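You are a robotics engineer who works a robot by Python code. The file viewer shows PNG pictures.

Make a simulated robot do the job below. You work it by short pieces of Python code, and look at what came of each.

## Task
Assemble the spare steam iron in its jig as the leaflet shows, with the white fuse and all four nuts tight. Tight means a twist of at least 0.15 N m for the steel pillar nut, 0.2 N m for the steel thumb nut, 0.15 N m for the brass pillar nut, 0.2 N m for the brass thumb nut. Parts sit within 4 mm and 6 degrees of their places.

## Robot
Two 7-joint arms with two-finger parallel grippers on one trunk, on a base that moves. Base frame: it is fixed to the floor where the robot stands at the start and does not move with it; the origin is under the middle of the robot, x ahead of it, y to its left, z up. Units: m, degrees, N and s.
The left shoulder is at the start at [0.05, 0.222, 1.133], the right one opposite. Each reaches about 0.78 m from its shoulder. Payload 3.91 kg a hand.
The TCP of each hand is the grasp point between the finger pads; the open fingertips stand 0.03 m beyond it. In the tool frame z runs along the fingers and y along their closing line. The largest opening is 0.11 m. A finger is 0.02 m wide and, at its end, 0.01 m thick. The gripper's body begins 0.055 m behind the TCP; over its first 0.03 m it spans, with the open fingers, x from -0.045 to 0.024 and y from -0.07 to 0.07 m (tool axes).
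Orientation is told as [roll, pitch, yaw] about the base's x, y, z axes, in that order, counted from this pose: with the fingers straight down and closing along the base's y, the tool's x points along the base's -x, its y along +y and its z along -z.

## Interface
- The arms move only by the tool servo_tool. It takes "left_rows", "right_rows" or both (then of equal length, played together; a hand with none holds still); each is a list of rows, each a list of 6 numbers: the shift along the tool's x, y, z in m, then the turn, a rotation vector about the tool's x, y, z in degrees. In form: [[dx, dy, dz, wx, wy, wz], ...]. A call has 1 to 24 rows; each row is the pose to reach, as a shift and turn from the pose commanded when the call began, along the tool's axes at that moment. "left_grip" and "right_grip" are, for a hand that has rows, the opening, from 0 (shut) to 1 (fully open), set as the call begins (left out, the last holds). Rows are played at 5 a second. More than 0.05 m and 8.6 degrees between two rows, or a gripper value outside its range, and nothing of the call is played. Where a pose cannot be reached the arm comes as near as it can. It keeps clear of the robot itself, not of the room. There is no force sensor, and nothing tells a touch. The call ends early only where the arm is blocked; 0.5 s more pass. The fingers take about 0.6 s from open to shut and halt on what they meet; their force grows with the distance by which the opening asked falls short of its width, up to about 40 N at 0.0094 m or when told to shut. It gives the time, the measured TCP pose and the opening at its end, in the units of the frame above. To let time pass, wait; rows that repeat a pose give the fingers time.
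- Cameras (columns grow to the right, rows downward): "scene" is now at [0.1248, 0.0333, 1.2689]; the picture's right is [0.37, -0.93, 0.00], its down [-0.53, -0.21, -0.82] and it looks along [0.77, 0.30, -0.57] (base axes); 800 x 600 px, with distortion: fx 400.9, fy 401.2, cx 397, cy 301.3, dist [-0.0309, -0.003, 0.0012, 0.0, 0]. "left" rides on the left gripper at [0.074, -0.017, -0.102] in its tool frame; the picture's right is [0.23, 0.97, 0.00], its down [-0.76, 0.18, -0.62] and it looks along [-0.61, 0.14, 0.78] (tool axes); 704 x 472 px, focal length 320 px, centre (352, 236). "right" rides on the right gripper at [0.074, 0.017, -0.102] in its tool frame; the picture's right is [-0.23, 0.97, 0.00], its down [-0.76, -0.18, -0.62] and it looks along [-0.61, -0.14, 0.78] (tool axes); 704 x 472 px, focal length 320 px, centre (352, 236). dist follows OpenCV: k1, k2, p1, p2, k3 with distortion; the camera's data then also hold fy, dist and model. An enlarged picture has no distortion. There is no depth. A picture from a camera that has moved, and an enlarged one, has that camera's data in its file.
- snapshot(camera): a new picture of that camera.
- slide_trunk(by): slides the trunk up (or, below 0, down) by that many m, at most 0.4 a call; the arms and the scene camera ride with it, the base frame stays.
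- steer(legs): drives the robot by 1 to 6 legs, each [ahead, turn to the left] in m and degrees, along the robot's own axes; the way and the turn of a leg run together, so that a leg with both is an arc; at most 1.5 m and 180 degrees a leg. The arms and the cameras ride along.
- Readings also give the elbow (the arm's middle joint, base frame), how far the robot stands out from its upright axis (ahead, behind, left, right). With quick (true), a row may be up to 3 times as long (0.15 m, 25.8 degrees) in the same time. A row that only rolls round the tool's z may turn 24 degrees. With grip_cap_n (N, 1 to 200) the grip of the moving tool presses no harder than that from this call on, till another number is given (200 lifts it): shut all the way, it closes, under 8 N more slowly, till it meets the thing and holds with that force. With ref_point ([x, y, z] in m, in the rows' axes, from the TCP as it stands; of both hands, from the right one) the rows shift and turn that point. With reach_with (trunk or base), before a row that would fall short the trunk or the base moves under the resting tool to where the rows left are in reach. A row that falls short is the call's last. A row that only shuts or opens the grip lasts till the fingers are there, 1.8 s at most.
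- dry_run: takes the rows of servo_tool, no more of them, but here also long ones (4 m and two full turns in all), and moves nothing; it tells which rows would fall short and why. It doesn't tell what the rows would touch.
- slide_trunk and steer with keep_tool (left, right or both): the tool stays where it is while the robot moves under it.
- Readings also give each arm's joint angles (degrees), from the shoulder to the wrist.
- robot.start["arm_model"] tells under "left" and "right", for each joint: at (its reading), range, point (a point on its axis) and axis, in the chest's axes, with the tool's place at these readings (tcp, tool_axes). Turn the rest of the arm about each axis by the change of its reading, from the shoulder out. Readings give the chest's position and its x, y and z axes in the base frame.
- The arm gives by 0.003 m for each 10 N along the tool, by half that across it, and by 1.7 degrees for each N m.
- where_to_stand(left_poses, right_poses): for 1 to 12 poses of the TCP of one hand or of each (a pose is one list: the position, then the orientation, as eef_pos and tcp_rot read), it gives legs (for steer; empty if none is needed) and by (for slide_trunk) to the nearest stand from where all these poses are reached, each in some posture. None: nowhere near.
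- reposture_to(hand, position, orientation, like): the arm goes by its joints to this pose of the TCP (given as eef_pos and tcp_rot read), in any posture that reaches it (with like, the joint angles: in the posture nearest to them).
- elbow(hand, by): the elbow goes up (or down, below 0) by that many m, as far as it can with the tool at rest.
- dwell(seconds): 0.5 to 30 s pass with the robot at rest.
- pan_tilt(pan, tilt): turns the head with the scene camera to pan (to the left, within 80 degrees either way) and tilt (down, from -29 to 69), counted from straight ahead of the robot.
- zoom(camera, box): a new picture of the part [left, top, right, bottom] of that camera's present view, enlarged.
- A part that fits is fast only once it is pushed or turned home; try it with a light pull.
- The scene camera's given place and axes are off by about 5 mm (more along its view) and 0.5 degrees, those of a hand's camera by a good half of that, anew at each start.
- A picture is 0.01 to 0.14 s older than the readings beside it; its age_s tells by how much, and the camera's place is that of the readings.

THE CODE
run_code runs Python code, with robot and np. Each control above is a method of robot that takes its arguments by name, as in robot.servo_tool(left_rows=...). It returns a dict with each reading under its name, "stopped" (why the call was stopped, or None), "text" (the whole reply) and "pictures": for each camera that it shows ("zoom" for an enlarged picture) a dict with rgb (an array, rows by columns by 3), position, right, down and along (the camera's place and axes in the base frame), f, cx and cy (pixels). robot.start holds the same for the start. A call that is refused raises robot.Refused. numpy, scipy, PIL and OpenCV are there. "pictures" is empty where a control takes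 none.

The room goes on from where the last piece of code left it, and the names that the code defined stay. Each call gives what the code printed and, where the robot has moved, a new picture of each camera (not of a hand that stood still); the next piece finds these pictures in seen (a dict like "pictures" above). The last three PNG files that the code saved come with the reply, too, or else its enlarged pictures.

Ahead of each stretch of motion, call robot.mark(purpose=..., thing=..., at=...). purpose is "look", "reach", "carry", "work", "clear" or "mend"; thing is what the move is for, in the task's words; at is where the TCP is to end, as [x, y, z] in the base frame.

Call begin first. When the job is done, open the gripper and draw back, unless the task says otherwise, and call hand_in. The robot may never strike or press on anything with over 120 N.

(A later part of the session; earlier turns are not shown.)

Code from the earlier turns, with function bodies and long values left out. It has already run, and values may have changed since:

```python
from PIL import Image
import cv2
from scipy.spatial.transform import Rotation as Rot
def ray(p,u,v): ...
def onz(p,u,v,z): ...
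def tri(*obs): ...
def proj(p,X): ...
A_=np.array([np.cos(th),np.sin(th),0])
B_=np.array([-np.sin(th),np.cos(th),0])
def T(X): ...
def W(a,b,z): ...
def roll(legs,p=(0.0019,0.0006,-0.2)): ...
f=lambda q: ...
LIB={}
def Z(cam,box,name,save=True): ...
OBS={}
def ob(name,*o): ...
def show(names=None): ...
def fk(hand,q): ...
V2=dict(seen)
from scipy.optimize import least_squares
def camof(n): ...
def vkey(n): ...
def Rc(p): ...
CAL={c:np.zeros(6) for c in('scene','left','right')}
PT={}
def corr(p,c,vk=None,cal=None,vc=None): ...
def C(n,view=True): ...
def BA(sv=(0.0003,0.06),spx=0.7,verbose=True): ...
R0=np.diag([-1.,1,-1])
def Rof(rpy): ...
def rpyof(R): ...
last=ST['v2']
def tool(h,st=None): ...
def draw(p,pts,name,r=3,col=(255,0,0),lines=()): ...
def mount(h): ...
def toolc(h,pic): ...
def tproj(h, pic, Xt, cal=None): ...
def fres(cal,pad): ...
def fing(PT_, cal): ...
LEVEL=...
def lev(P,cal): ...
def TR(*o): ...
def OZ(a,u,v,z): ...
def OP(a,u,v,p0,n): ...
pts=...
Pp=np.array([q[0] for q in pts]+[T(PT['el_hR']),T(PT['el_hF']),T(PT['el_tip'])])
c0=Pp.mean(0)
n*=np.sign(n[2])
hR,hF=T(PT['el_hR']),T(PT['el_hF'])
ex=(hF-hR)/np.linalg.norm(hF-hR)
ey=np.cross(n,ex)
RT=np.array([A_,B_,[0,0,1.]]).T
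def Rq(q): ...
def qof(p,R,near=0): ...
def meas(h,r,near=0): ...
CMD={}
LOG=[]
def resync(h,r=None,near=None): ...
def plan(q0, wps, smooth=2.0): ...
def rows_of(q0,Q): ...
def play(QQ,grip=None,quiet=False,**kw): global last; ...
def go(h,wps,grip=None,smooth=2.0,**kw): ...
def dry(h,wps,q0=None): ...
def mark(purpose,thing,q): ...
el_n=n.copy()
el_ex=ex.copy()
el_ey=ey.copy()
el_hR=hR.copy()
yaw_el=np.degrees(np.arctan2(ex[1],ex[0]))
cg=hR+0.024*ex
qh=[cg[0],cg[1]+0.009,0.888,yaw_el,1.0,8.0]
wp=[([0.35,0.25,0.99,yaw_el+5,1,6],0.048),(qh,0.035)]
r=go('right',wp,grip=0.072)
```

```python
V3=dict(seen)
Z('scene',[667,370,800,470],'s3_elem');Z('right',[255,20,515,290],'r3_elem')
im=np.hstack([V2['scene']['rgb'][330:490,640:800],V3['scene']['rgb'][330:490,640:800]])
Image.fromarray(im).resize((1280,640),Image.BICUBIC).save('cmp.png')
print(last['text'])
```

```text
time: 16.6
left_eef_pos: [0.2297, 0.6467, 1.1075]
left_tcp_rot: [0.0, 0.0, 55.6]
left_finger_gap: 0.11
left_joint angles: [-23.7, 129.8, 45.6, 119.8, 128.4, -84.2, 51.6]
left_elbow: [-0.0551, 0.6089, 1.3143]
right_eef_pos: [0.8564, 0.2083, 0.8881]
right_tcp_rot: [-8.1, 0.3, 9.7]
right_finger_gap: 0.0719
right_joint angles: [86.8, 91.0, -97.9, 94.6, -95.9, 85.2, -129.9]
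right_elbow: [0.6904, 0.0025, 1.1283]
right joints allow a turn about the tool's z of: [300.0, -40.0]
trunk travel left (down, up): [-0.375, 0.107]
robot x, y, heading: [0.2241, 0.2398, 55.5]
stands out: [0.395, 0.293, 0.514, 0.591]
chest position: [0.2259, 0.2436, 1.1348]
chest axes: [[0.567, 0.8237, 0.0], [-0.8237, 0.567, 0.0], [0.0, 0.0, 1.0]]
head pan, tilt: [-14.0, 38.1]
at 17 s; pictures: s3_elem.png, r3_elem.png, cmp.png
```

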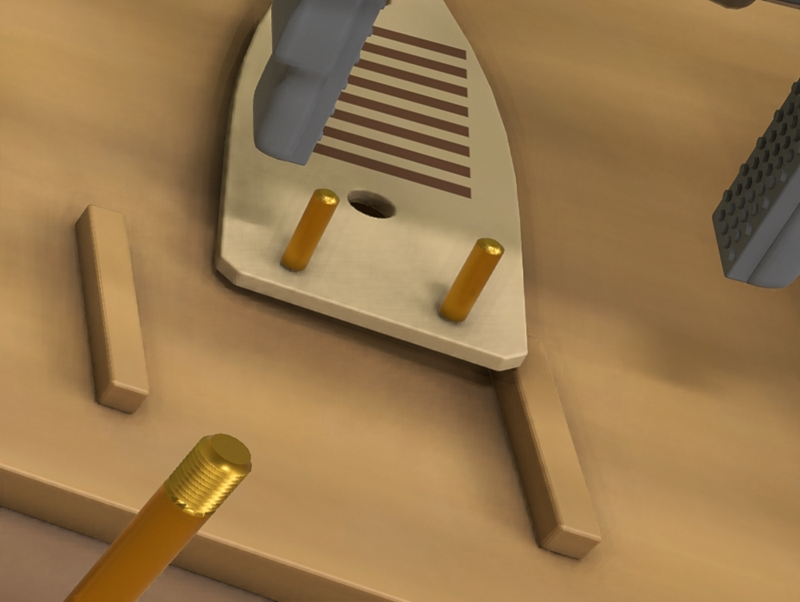

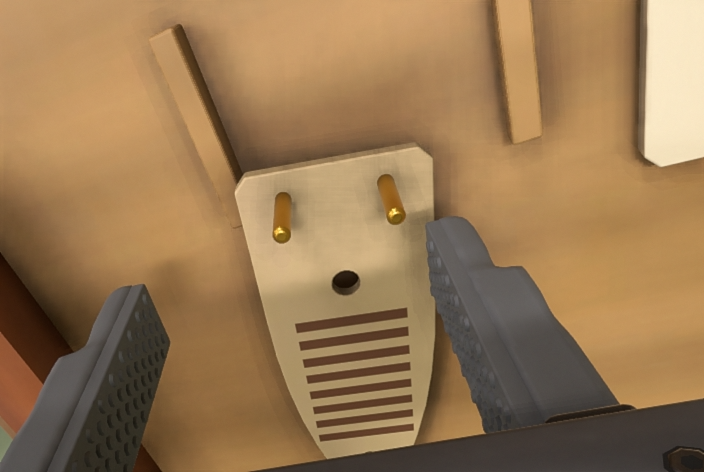

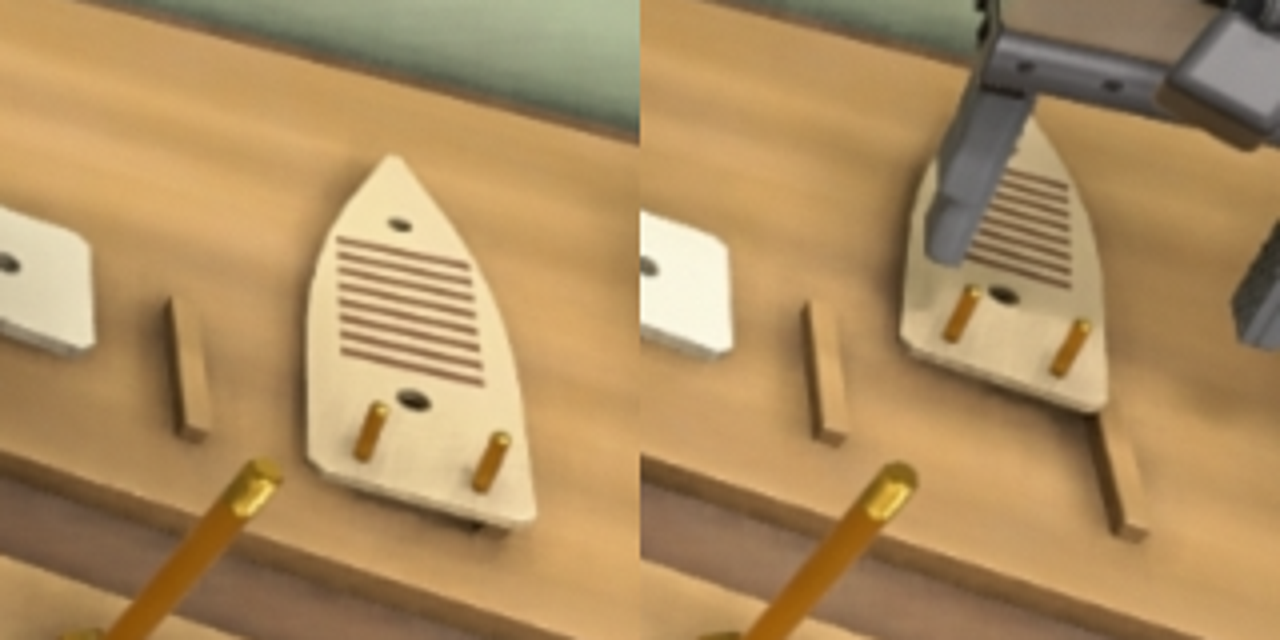

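```python
for k in [k for k in OBS if k.startswith('el_')]: OBS['old_'+k]=OBS.pop(k)
Z('right',[580,0,704,120],'r3_c',save=False);Z('right',[30,60,180,210],'r3_h',save=False)
Z('scene',[485,280,675,422],'s3_plates');
ob('el_hR',('s3_elem',371.5,204.5),('r3_elem',346,282.5))
ob('el_pinL',('s3_elem',326.5,196),('r3_elem',396.5,216.5))
ob('el_pinR',('s3_elem',490,245),('r3_elem',282,235.5))
ob('el_s1',('s3_elem',470.5,198.5),('r3_elem',295.5,323.5))
ob('el_s8',('s3_elem',466,51),('r3_elem',320,441.5))
ob('pilB_top',('s3_elem',229.5,448))
Image.fromarray(np.hstack([cv2.resize(LIB[k]['rgb'],(int(LIB[k]['rgb'].shape[1]),LIB[k]['rgb'].shape[0])) for k in('r3_c',)])).save('a.png')
Image.fromarray(LIB['r3_h']['rgb']).save('b.png')
```

```text
at 17 s; pictures: s3_plates.png, a.png, b.png
```

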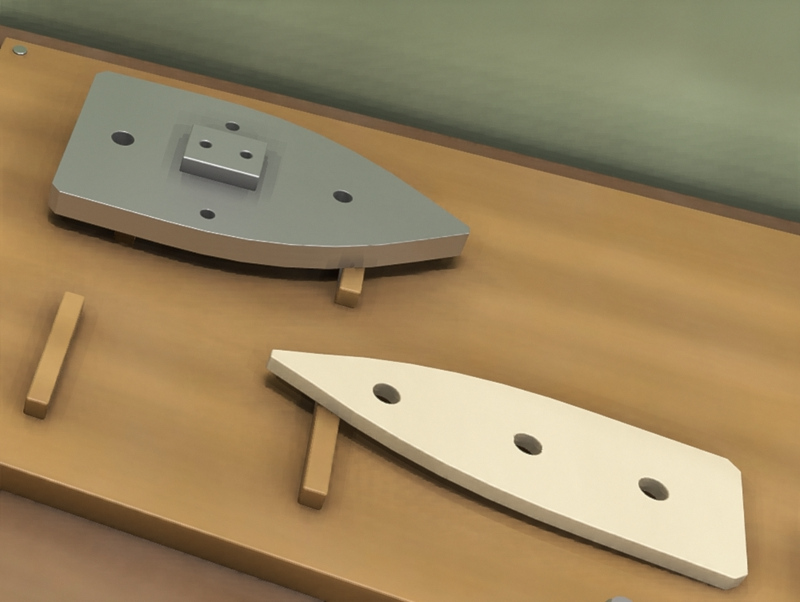

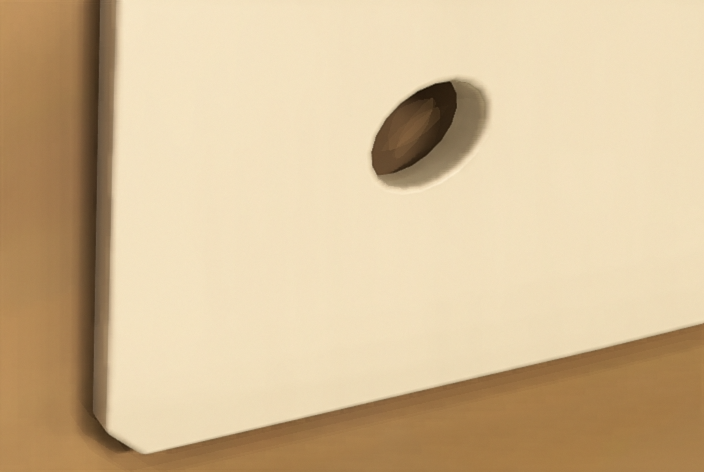

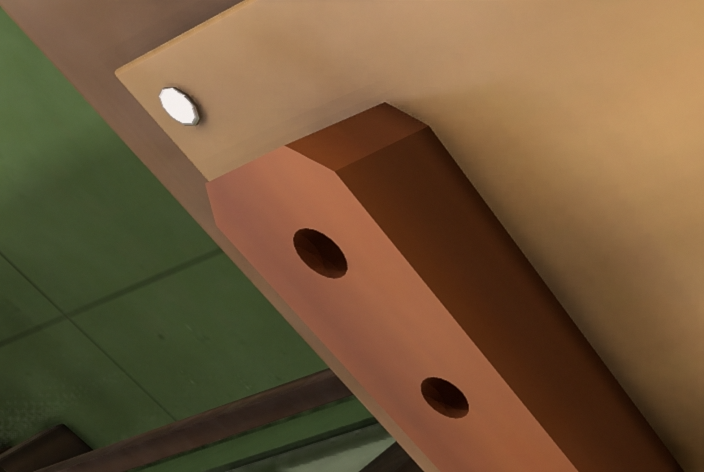

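```python
ob('c_hR',('r3_c',430,133.5),('s3_plates',653.5,489.5));ob('c_hM',('s3_plates',528,444));ob('c_hF',('s3_plates',386.5,394));ob('g_hR',('s3_plates',123,138));ob('g_hF',('s3_plates',342.5,197))
ob('scr3',('r3_h',179,106));ob('h_1',('r3_h',320,253));ob('h_2',('r3_h',445,398),('s_elem',639,326))
vks=BA(sv=(0.0005,0.06))
def kabsch(P,Q):
    pc,qc=P.mean(0),Q.mean(0);U,_,Vt=np.linalg.svd((Q-qc).T@(P-pc));D=np.diag([1,1,np.linalg.det(U@Vt)]);R=U@D@Vt;return R,qc-R@pc
Rel=np.array([el_ex,el_ey,el_n]).T
loc=np.array([[0,0,0],[-0.030,0.0151,0.024],[-0.030,-0.0151,0.024],Rel.T@(pts[1][0]-el_hR),Rel.T@(pts[3][0]-el_hR)])
print(loc,[Rel.T@(T(PT['old_el_'+k])-T(PT['old_el_hR'])) for k in('pinL','pinR','hF')])
new=np.array([T(PT[k]) for k in('el_hR','el_pinL','el_pinR','el_s1','el_s8')]);print(new)
Re,te=kabsch(loc,new);print(Re,te,(loc@Re.T+te-new)*1000)
for x in(-0.037,0,0.014,0.024,0.034,0.055,0.082,0.127):
    w=np.interp(x,[-.04,.02,.044,.055,.082,.127],[.0288,.0287,.026,.0245,.018,.002]);print(x,Re@[x,w,0]+te,Re@[x,-w,0]+te)
```

```text
rms px 0.28807380037636715 cost 79.58794503668702 dof 184
scene [-1.0296 -3.6429 -2.5309] [ 0.1381 -0.182  -0.0388] sd [0.6831 0.9873 1.1189] [0.0989 0.078  0.066 ]
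left [-1.0627  1.2418 -4.4735] [-0.1282  0.0044  0.441 ] sd [0.3364 0.4686 1.3404] [0.1337 0.0992 0.0677]
right [1.1002 1.6241 2.0043] [ 0.1882  0.1986 -0.0348] sd [0.2483 0.4197 1.3075] [0.1046 0.0761 0.067 ]
[[ 0.      0.      0.    ]
 [-0.03    0.0151  0.024 ]
 [-0.03   -0.0151  0.024 ]
 [ 0.0137 -0.0194 -0.0003]
 [ 0.0742 -0.0195 -0.0002]] [array([-0.0314,  0.0148,  0.0235]), array([-0.0312, -0.0152,  0.0234]), array([0.0867, 0.    , 0.0003])]
[[0.3945 0.2094 0.8256]
 [0.3674 0.2326 0.8481]
 [0.3623 0.2035 0.8522]
 [0.4037 0.1886 0.8283]
 [0.4631 0.1776 0.8264]]
[[ 0.9843  0.1706  0.0456]
 [-0.1752  0.9755  0.1329]
 [-0.0218 -0.1388  0.9901]] [0.3936 0.2096 0.8258] [[-0.8877  0.2342  0.206 ]
 [ 0.3049  0.2128 -0.0423]
 [ 0.3341 -0.1593  0.0472]
 [ 0.0688 -0.3085 -0.5216]
 [ 0.1798  0.0209  0.3108]]
-0.037 [0.3621 0.2442 0.8226] [0.3523 0.188  0.8306]
0 [0.3985 0.2376 0.8218] [0.3887 0.1816 0.8298]
0.014 [0.4123 0.2352 0.8215] [0.4025 0.1791 0.8294]
0.024 [0.422  0.233  0.8213] [0.4124 0.1778 0.8292]
0.034 [0.4317 0.2301 0.8213] [0.4224 0.1772 0.8288]
0.055 [0.4519 0.2239 0.8212] [0.4436 0.1761 0.828 ]
0.082 [0.4774 0.2128 0.8215] [0.4712 0.1777 0.8265]
0.127 [0.5189 0.1893 0.8227] [0.5183 0.1854 0.8233]
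at 17 s; pictures: none, as the robot has not moved
```

```python
print([T(PT[k]) for k in('scr1','scr3','c_hR','studR_top')])
r=robot.dwell(seconds=1.0);last=r
Z('scene',[667,370,800,470],'s4_elem');Z('right',[255,20,515,290],'r4_elem')
```

```text
[array([0.2357, 0.3944, 0.8165]), array([0.2931, 0.0434, 0.8166]), array([0.3583, 0.3248, 0.8241]), array([0.1362, 0.6351, 0.8488])]
at 18 s; pictures: scene, s4_elem.png, r4_elem.png
```

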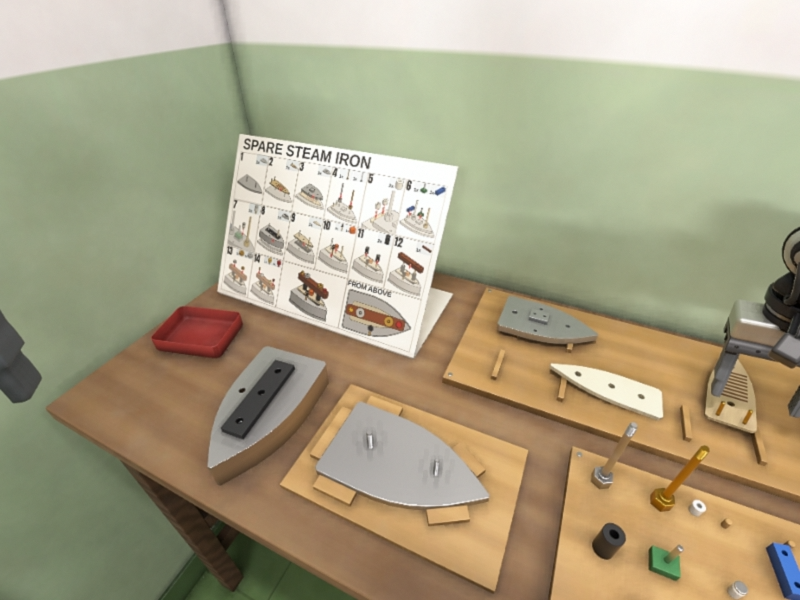

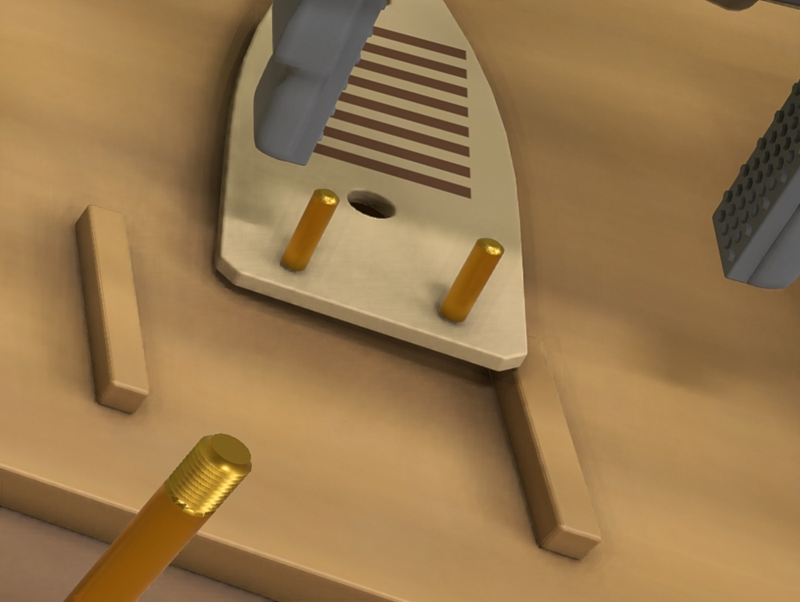

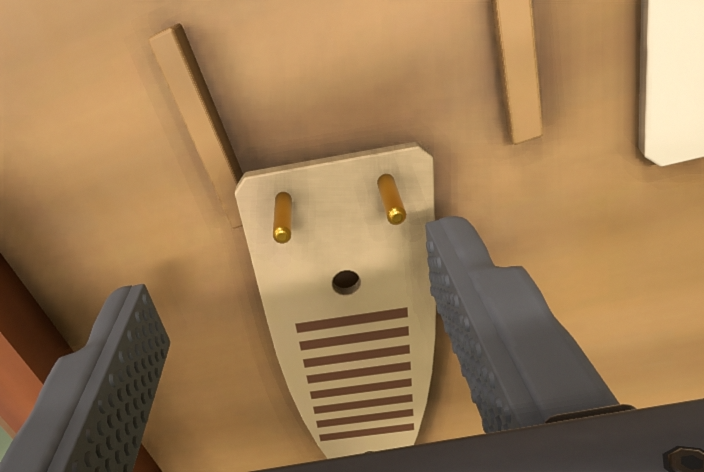

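```python
yaw_el=np.degrees(np.arctan2(Re[1,0],Re[0,0]));cg=Re@[0.024,0,0]+te
qg=np.array([cg[0]+0.0008,cg[1]+0.0020,0.8520,yaw_el,2.0,4.7])
mark('reach','heating element',qg)
r=go('right',[(qg+[0,0.002,0.025,0,0,0],0.03),(qg,0.012)])
Z('right',[220,30,520,290],'r5_elem');Z('scene',[667,350,800,450],'s5_elem')
```

```text
t=19.1 right cmd [  0.418    0.2074   0.852  -10.0925   2.       4.7   ] err mm [ 0.3 -0.9 -0.7] deg [ 0.04 -0.04  0.03] gap 0.0719 j [82.2, 83.2, -99.4, 78.6, -90.3, 77.4, -135.5]
at 19 s; pictures: scene, right, r5_elem.png, s5_elem.png
```

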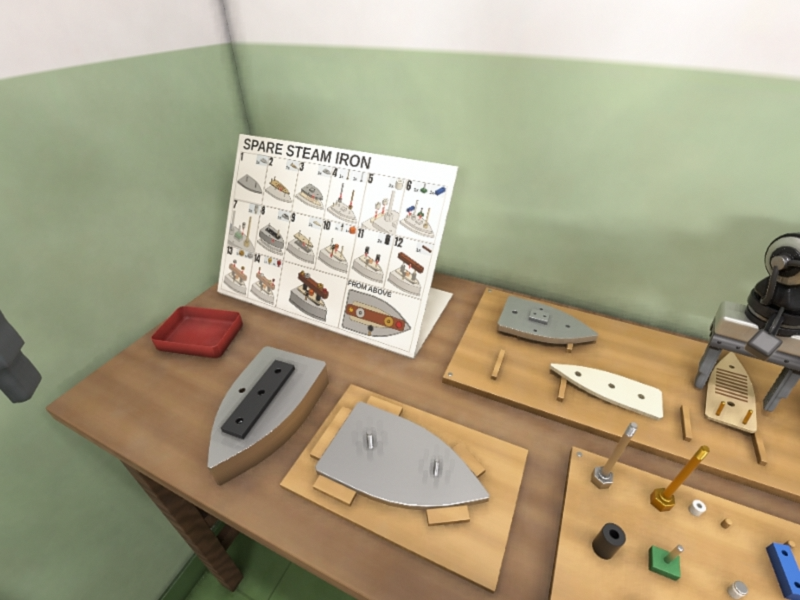

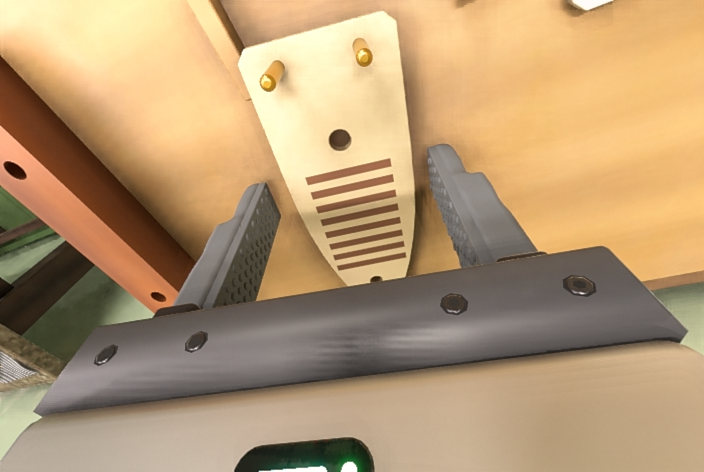

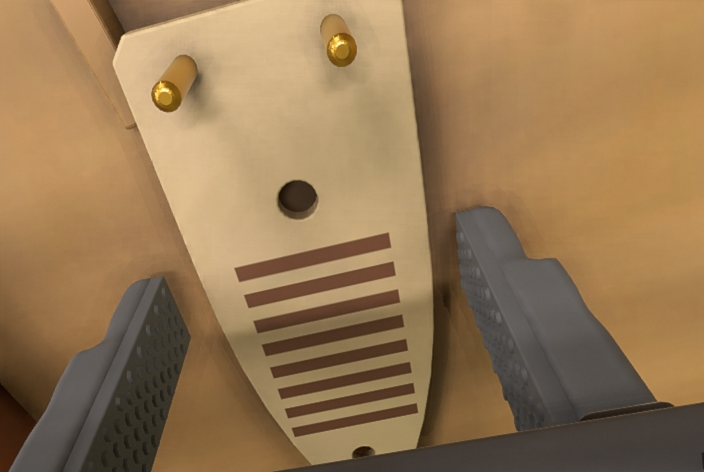

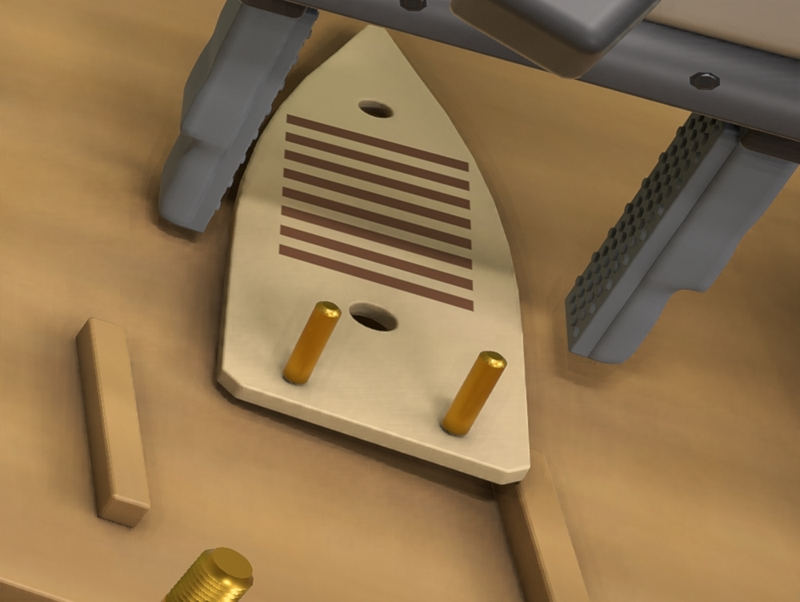

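```python
ob('el_hR',('s5_elem',373.5,317),('r5_elem',297,199.5));ob('el_pinL',('s5_elem',328.5,309),('r5_elem',342,51));ob('el_pinR',('s5_elem',492.5,358),('r5_elem',166,97.5))
ob('el_s1',('s5_elem',473,311.5),('r5_elem',234.5,268.5));ob('el_s8',('s5_elem',468,163.5),('r5_elem',295.5,436.5))
ob('el_s1L',('s5_elem',278.5,254.5),('r5_elem',388.5,233),('r3_elem',407,308.5));ob('el_s8L',('s5_elem',287,114.5),('r5_elem',417.5,413),('r3_elem',413.5,430.5))
ob('pilB_top',('s5_elem',231.5,562))
ob('f5R',('s5_elem',570,353),('r5_elem',162.5,275.5));ob('f5L',('s5_elem',202,234),('r5_elem',456.5,212))
vks=BA(sv=(0.0005,0.06))
for k in('scr3','el_hR','el_s1','el_s1L','el_s8','el_s8L','f5R','f5L','studR_top','studF_top'): print(k,T(PT[k]))
q=CMD['right'];print([q[:3]+Rq(q)@[.0097,s*.0366,.03] for s in(-1,1)])
```

```text
rms px 0.30185029723998524 cost 100.28421004540832 dof 214
scene [-0.8598 -3.0244 -2.2387] [ 0.1787 -0.2101 -0.0292] sd [0.6616 0.9565 1.0957] [0.0922 0.0708 0.0617]
left [-1.2018  1.0618 -3.8297] [-0.1568  0.0527  0.4519] sd [0.328  0.4573 1.3148] [0.1295 0.0961 0.0669]
right [1.0734 1.4129 2.6484] [ 0.146   0.2048 -0.0255] sd [0.2318 0.3987 1.282 ] [0.0938 0.07   0.0659]
scr3 [0.2942 0.0426 0.815 ]
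el_hR [0.3961 0.2089 0.8236]
el_s1 [0.4057 0.1878 0.826 ]
el_s1L [0.4126 0.2254 0.8207]
el_s8 [0.4647 0.1772 0.8245]
el_s8L [0.4718 0.2147 0.8191]
f5R [0.4014 0.1689 0.8254]
f5L [0.4135 0.2417 0.8195]
studR_top [0.1367 0.6356 0.8474]
studF_top [0.1364 0.5486 0.8474]
[array([0.4011, 0.1707, 0.8255]), array([0.4138, 0.2426, 0.8191])]
at 19 s; pictures: none, as the robot has not moved
```

```python
q=CMD['right']+[0,0.0008,-0.0043,0,0,0]
r=go('right',[(q,0.004)],smooth=0.9)
r=play({'right':np.array([q])},grip={'right':0.0},grip_cap_n=28)
Z('right',[220,0,520,300],'r6_elem')
```

```text
t=19.8 right cmd [  0.418    0.2082   0.8477 -10.0925   2.       4.7   ] err mm [-0.8 -2.3 -0.2] deg [ 0.04 -0.04  0.03] gap 0.0719 j [81.7, 83.0, -99.6, 78.4, -90.2, 76.7, -135.5]
t=21.0 right cmd [  0.418    0.2082   0.8477 -10.0925   2.       4.7   ] err mm [ 1.4 -0.8  0.2] deg [ 0.04 -0.04  0.03] gap 0.0573 j [81.7, 82.9, -99.5, 78.4, -90.2, 76.7, -135.4]
at 21 s; pictures: scene, right, r6_elem.png
```

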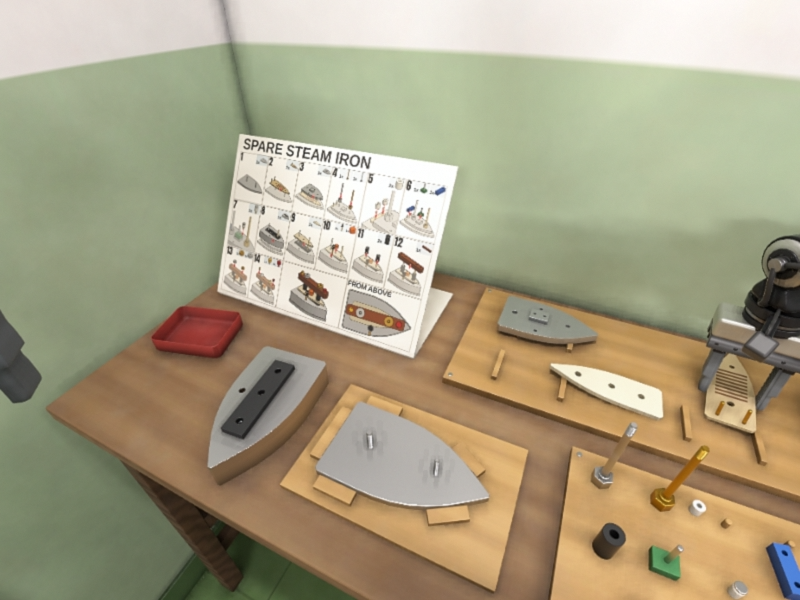

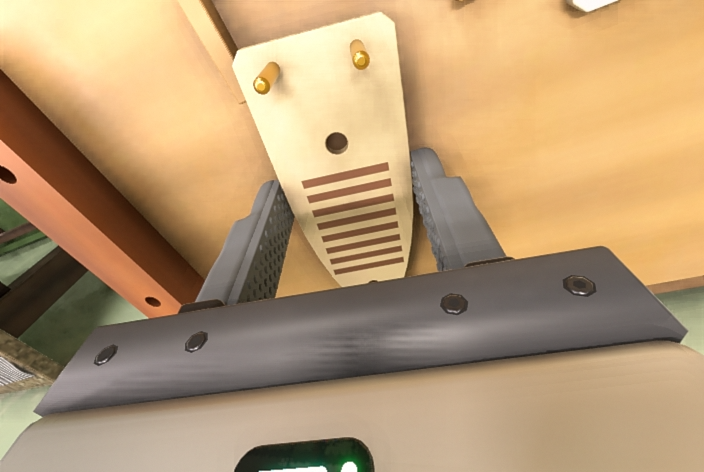

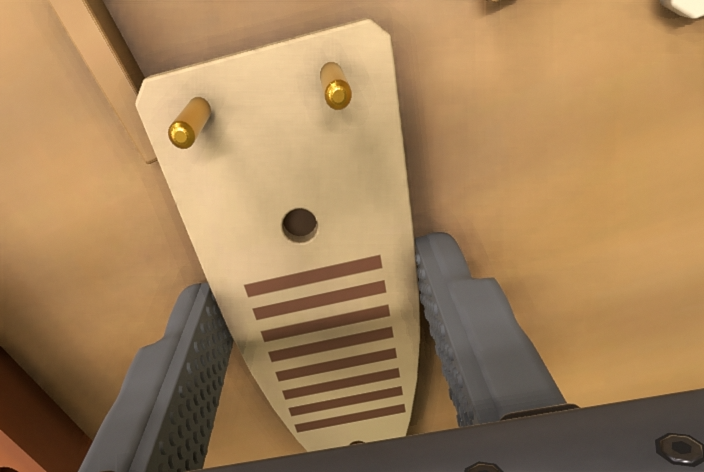

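```python
def pnp(h,pic,model,uv,x0,sig=None):
    # pose of a held or seen part in the tool frame
    def res(x): 
        R=Rot.from_rotvec(x[3:]).as_matrix()@x0[0];return np.concatenate([tproj(h,pic,R@m+x0[1]+x[:3])-u for m,u in zip(model,uv)])
    s=least_squares(res,np.zeros(6),x_scale=1e-3);x=s.x
    return Rot.from_rotvec(x[3:]).as_matrix()@x0[0],x0[1]+x[:3],np.abs(s.fun).max()
names=['el_hR','el_pinL','el_pinR','el_s1','el_s8','el_s1L','el_s8L'];Pw=np.array([T(PT[k]) for k in names])
pl=Pw[[0,3,4,5,6]];n=np.linalg.svd(pl-pl.mean(0))[2][2];n*=np.sign(n[2]);ex=(Pw[4]+Pw[6]-Pw[3]-Pw[5]);ex-=n*(ex@n);ex/=np.linalg.norm(ex)
Re=np.array([ex,np.cross(n,ex),n]).T;ELM=(Pw-Pw[0])@Re;print(ELM)
q=CMD['right'];x0=(Rq(q).T@Re,Rq(q).T@(Pw[0]-q[:3]))
Rte,tte,e=pnp('right',LIB['r6_elem'],ELM,np.array([(300,225),(338,95.5),(180.5,135.5),(244.5,285.5),(296.5,432),(381,255.5),(405.5,412)]),x0);print(Rte,tte,e)
def place_q(Rtp,ttp,pos,yaw):
    # hand pose that puts the part's origin at pos, level, with its x axis at yaw
    Rw=Rot.from_euler('z',yaw,degrees=True).as_matrix()@Rtp.T
    return qof(np.array(pos)-Rw@ttp,Rw,yaw)
sR,sF=T(PT['studR_top']),T(PT['studF_top']);yawJ=np.degrees(np.arctan2(*(sF-sR)[[1,0]]))
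qp=place_q(Rte,tte,sR+[0,0,0.022],yawJ);print(yawJ,qp)
q1=qp+[0.05,-0.005,0,0,0,0]
wp=[(q+[0,0,0.03,0,0,0],0.02),([0.39,0.27,0.975,-25,1,2],0.04),([0.29,0.47,0.975,-62,*qp[4:]],0.048),(q1,0.04)]
dry('right',wp)
mark('carry','heating element',qp)
r=go('right',wp)
Z('right',[220,0,520,300],'r7_elem')
```

```text
[[ 0.      0.      0.    ]
 [-0.0314  0.0148  0.0241]
 [-0.0314 -0.0151  0.0241]
 [ 0.0132 -0.0193  0.    ]
 [ 0.0732 -0.0192  0.    ]
 [ 0.0134  0.0193  0.    ]
 [ 0.0736  0.0193  0.    ]]
[[-0.9999 -0.0094 -0.0112]
 [-0.0099  0.9991  0.041 ]
 [ 0.0108  0.0412 -0.9991]] [0.0226 0.0003 0.0246] 0.6499856582620964
-90.16798352710255 [  0.1355   0.6133   0.8943 -89.6158  -2.3567   0.6245]
16 rows; every row is in reach
t=24.6 right cmd [  0.1855   0.6083   0.8943 -89.6158  -2.3567   0.6245] err mm [-0.7 -2.1 -1.2] deg [-0.07 -0.05  0.06] gap 0.0573 j [84.9, 32.3, -93.9, 102.5, -97.7, 86.0, 19.2]
at 25 s; pictures: scene, right, r7_elem.png
```

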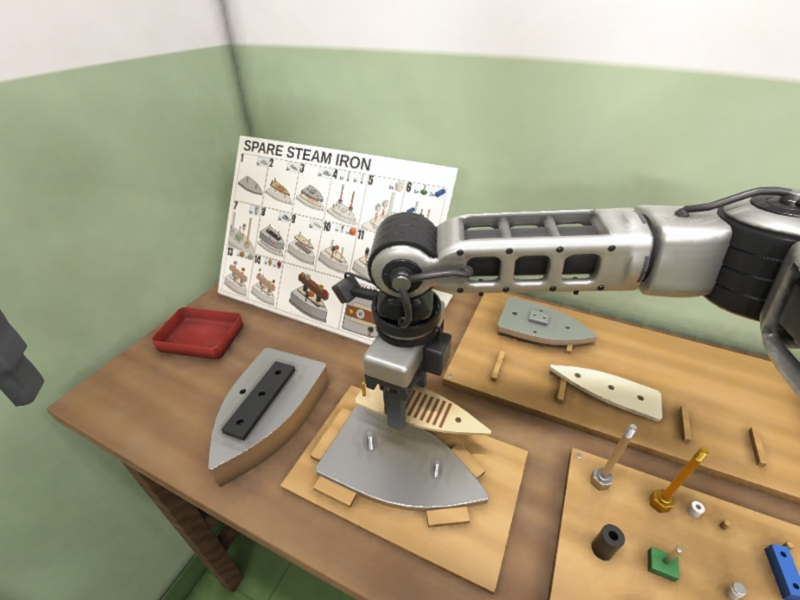

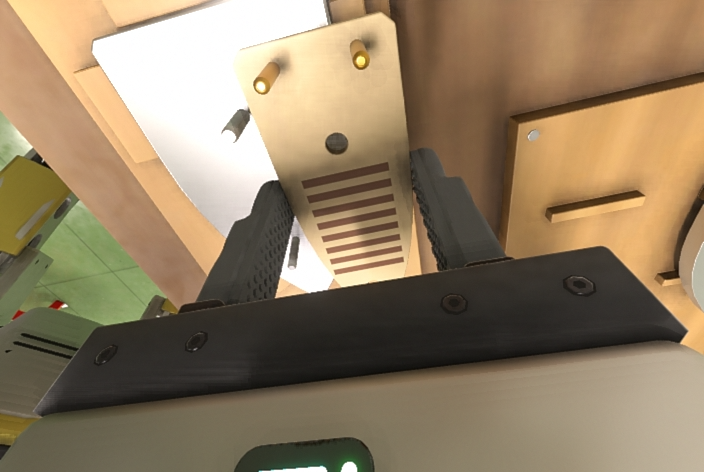

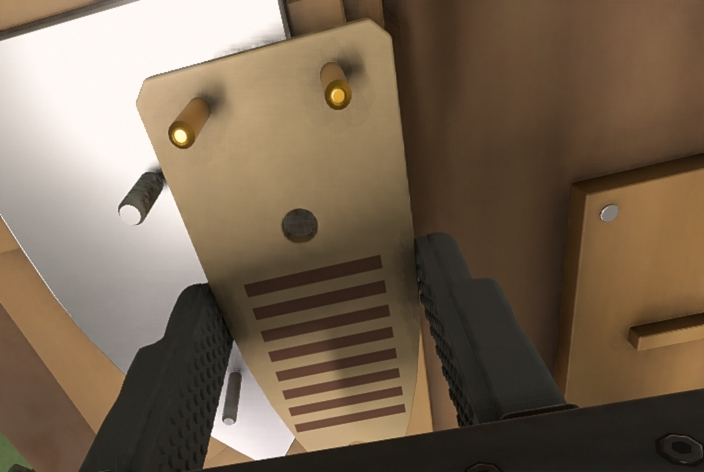

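```python
Z('scene',[345,372,505,492],'s7_jig');Z('right',[200,100,320,290],'r7_st');Z('scene',[430,340,650,505],'s7_b')
```

```text
at 25 s; pictures: s7_jig.png, r7_st.png, s7_b.png
```

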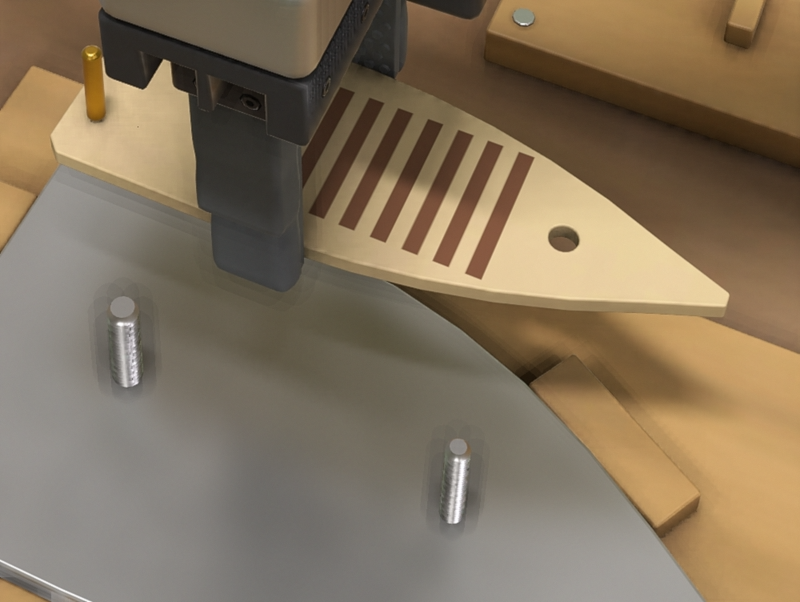

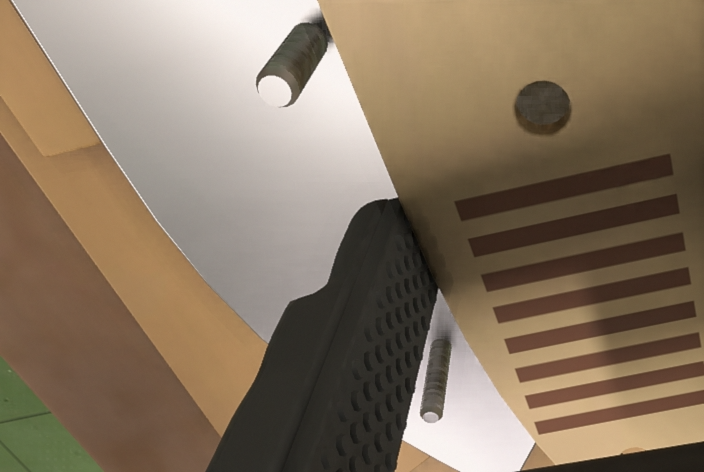

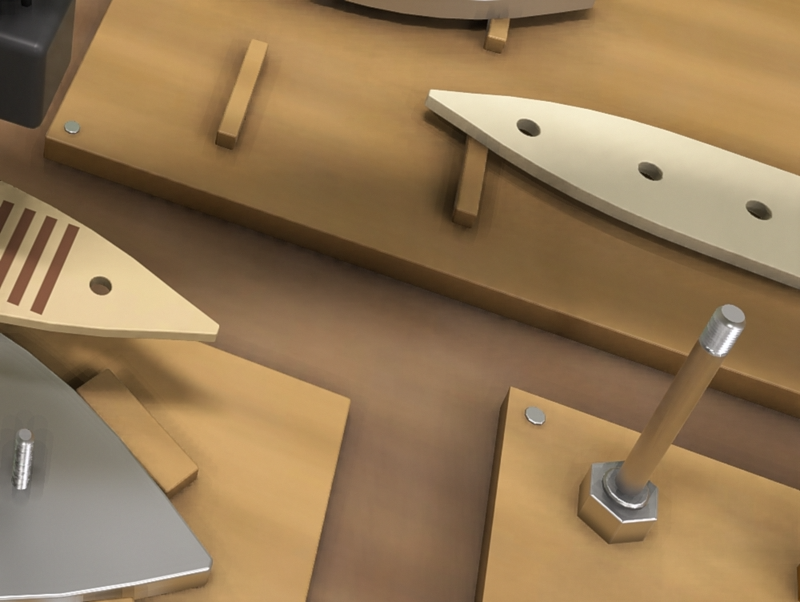

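```python
ob('studR_top',('s7_jig',122.5,306.5),('r7_st',274.5,91));ob('studF_top',('s7_jig',458,446.5),('r7_st',431,416.5))
ob('scr5',('s7_jig',523,17),('s7_b',71.5,127),('r7_elem',609,213),('r2_plates',529.5,315.5))
ob('scr1',('s7_b',535,415));ob('pilS_top',('s7_b',731.5,314.5));ob('c_hF',('s7_b',528.5,128));ob('c_hM',('s7_b',650.5,171.5));ob('c_hR',('s7_b',758.5,210.5))
ob('e7_pinR',('s7_jig',91.5,49.5),('r7_elem',180.5,135.5));ob('e7_s8',('s7_jig',480,279.5),('r7_elem',296.5,432));ob('e7_s8L',('s7_jig',534,155),('r7_elem',405.5,412))
LEVEL.append(('scr5','scr3'))
vks=BA(sv=(0.0007,0.06))
def true_q(h,name):
    p,R=toolc(h,corr(LIB[name],h,vkey(name),cal=np.zeros(6)));return qof(T(p),RT.T@R,CMD[h][3])
qt=true_q('right','r7_elem');print('true-cmd',qt-CMD['right'])
sR,sF=T(PT['studR_top']),T(PT['studF_top']);print(sR,sF,np.linalg.norm(sF-sR))
for k,m in(('e7_pinR',2),('e7_s8',4),('e7_s8L',6)): print(k,T(PT[k]),qt[:3]+Rq(qt)@(Rte@ELM[m]+tte))
hR=qt[:3]+Rq(qt)@tte;nn=Rq(qt)@Rte[:,2];hF=OP('s7_jig',563.5,239,hR,nn);print('holes',hR,hF,np.linalg.norm(hF-hR),nn)
print('stud bases',OZ('s7_jig',127,377,0.8174),OZ('s7_jig',452.5,515,0.8174))
def diam(a,X,px): p=C(a);return px*((W(*X)-p['position'])@p['along'])/p['f']
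print('stud d',diam('s7_jig',sR,31),diam('s7_jig',sF,23.5),'holes',diam('s7_jig',hF,31),diam('r7_st',hR,57))
```

```text
rms px 0.298728363739485 cost 103.59193864203311 dof 241
scene [-1.4594 -3.4317 -2.4029] [ 0.1186 -0.2044 -0.0461] sd [0.7228 0.8834 0.9286] [0.0875 0.0709 0.0575]
left [-1.312   1.1449 -3.6638] [-0.1115  0.0909  0.4331] sd [0.3281 0.4354 0.9815] [0.1306 0.0967 0.0688]
right [1.2632 1.4726 2.8331] [ 0.1802  0.1665 -0.0625] sd [0.234  0.3655 0.9214] [0.0893 0.0709 0.0622]
true-cmd [-0.0013 -0.001  -0.0003 -0.1596 -0.1078  0.0676]
[0.1361 0.6358 0.8479] [0.1359 0.5489 0.8478] 0.08691313486053398
e7_pinR [0.1708 0.6609 0.8932] [0.1706 0.661  0.8931]
e7_s8 [0.1657 0.5559 0.8686] [0.1659 0.5565 0.8692]
e7_s8L [0.2046 0.5558 0.8692] [0.2044 0.5557 0.8692]
holes [0.1855 0.6295 0.8691] [0.1843 0.5415 0.8692] 0.0880532961171207 [-0.0019  0.0011  1.    ]
stud bases [0.1359 0.6361 0.8174] [0.1362 0.5485 0.8174]
stud d 0.007557826181370892 0.005387330722164872 holes 0.007402228660101146 0.009329147266044235
at 25 s; pictures: none, as the robot has not moved
```

```python
q=CMD['right']+[-0.0491,0.0065,-0.0150,0.4,0.1,-0.06]
r=go('right',[(q+[0.003,0,0.010,0,0,0],0.025),(q,0.008)])
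Z('right',[290,100,390,190],'r8_h');Z('scene',[360,405,493,505],'s8_jig')
```

```text
t=26.2 right cmd [  0.1364   0.6148   0.8793 -89.2158  -2.2567   0.5645] err mm [-0.9 -0.8 -1. ] deg [ 0.03 -0.15  0.1 ] gap 0.0573 j [82.9, 27.8, -95.0, 106.6, -100.2, 85.7, 27.5]
at 26 s; pictures: scene, right, r8_h.png, s8_jig.png
```

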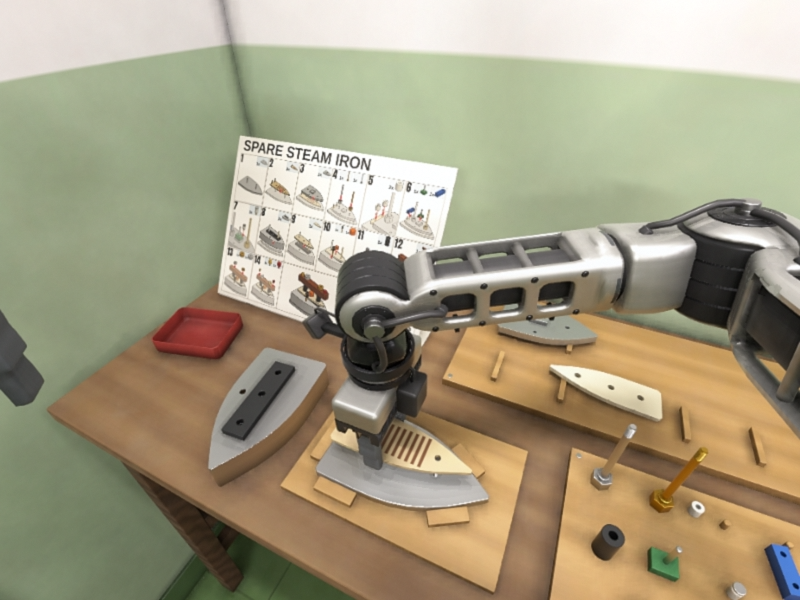

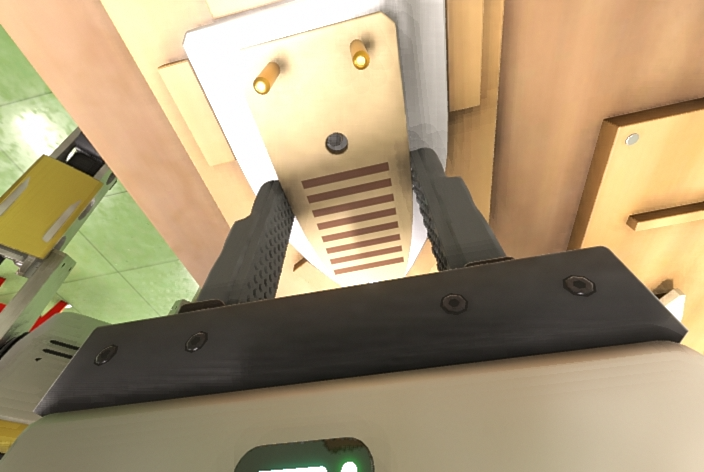

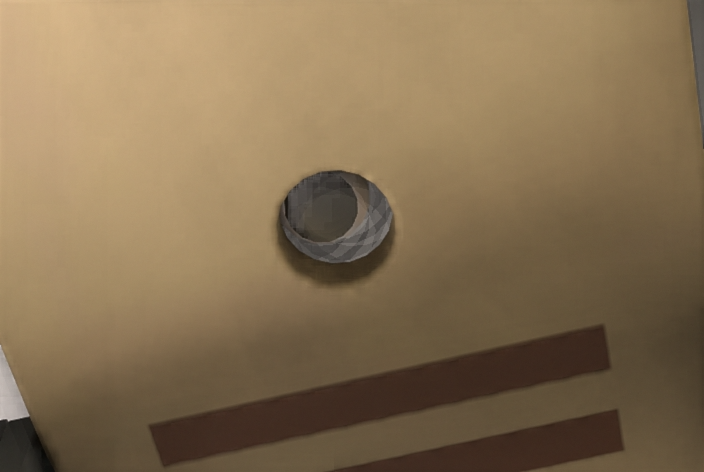

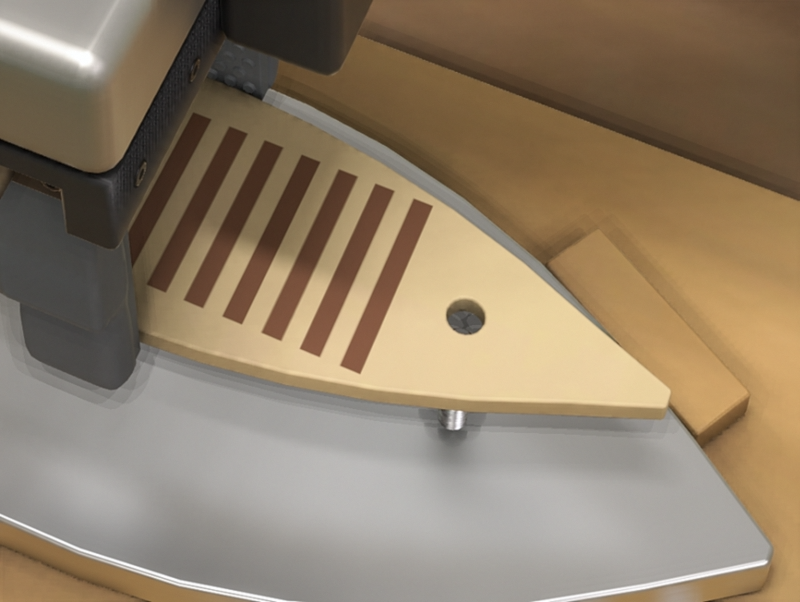

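```python
def tray(h,name,u,v):
    # ray of a hand picture in the tool frame
    p=LIB[name];pm,Rm=mount(h);d=CAL[h];R=Rm@Rot.from_rotvec(d[3:]).as_matrix()
    return pm+Rm@d[:3],R@np.array([(u-p['cx'])/p['f'],(v-p['cy'])/p['f'],1])
def HZ(h,name,u,v,z,q=None):
    # point on height z seen by a hand camera, in commanded coordinates
    q=CMD[h] if q is None else q;o,d=tray(h,name,u,v);R=Rq(q);o=q[:3]+R@o;d=R@d;return o+d*(z-o[2])/d[2]
q=CMD['right'];zh=(q[:3]+Rq(q)@tte)[2];print(zh)
print('rear hole',HZ('right','r8_h',335,228,zh),'stud',HZ('right','r8_h',322,207,zh-0.0060))
print('front hole',OZ('s8_jig',465.5,316.5,zh-0.0003),'base',OZ('s8_jig',452.5,420,0.8178))
a=LIB['s8_jig']['rgb'][270:370,415:515].astype(float);Image.fromarray(np.clip(a*2,0,255).astype('uint8')).resize((600,600),Image.BICUBIC).save('a.png')
```

```text
0.8544585561044412
rear hole [0.1375 0.6368 0.8545] stud [0.1363 0.6364 0.8485]
front hole [0.1367 0.5486 0.8542] base [0.1358 0.5487 0.8178]
at 26 s; pictures: a.png
```

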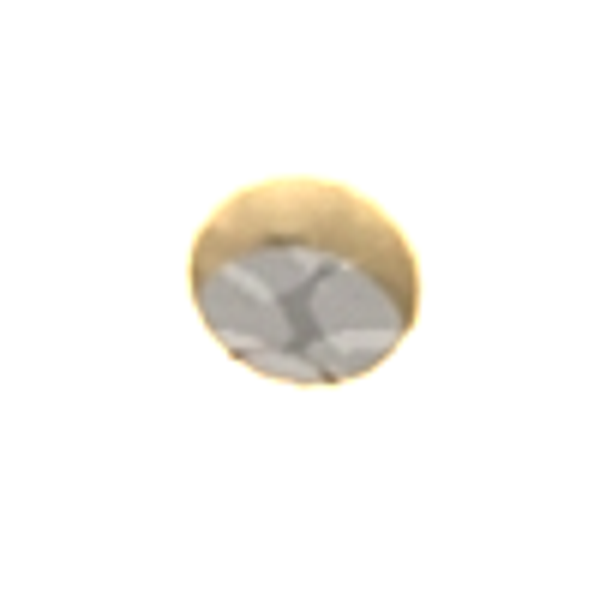

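```python
q=CMD['right']+[-0.00105,-0.0002,0,0,0,0]
r=go('right',[(q+[0,0,-0.0005,0,0,0],0.0015),(q+[0,0,-0.008,0,0,0],0.004),(q+[0,0,-0.0292,0,0,0],0.008)],smooth=1.0)
Z('right',[220,0,520,300],'r9_elem');Z('scene',[360,415,493,515],'s9_jig')
```

```text
t=27.8 right cmd [  0.1354   0.6146   0.8501 -89.2158  -2.2567   0.5645] err mm [ 0.  -0.4  1.8] deg [ 0.13 -0.06  0.2 ] gap 0.0573 j [80.8, 27.1, -97.8, 105.0, -102.9, 82.3, 27.5]
at 28 s; pictures: scene, right, r9_elem.png, s9_jig.png
```

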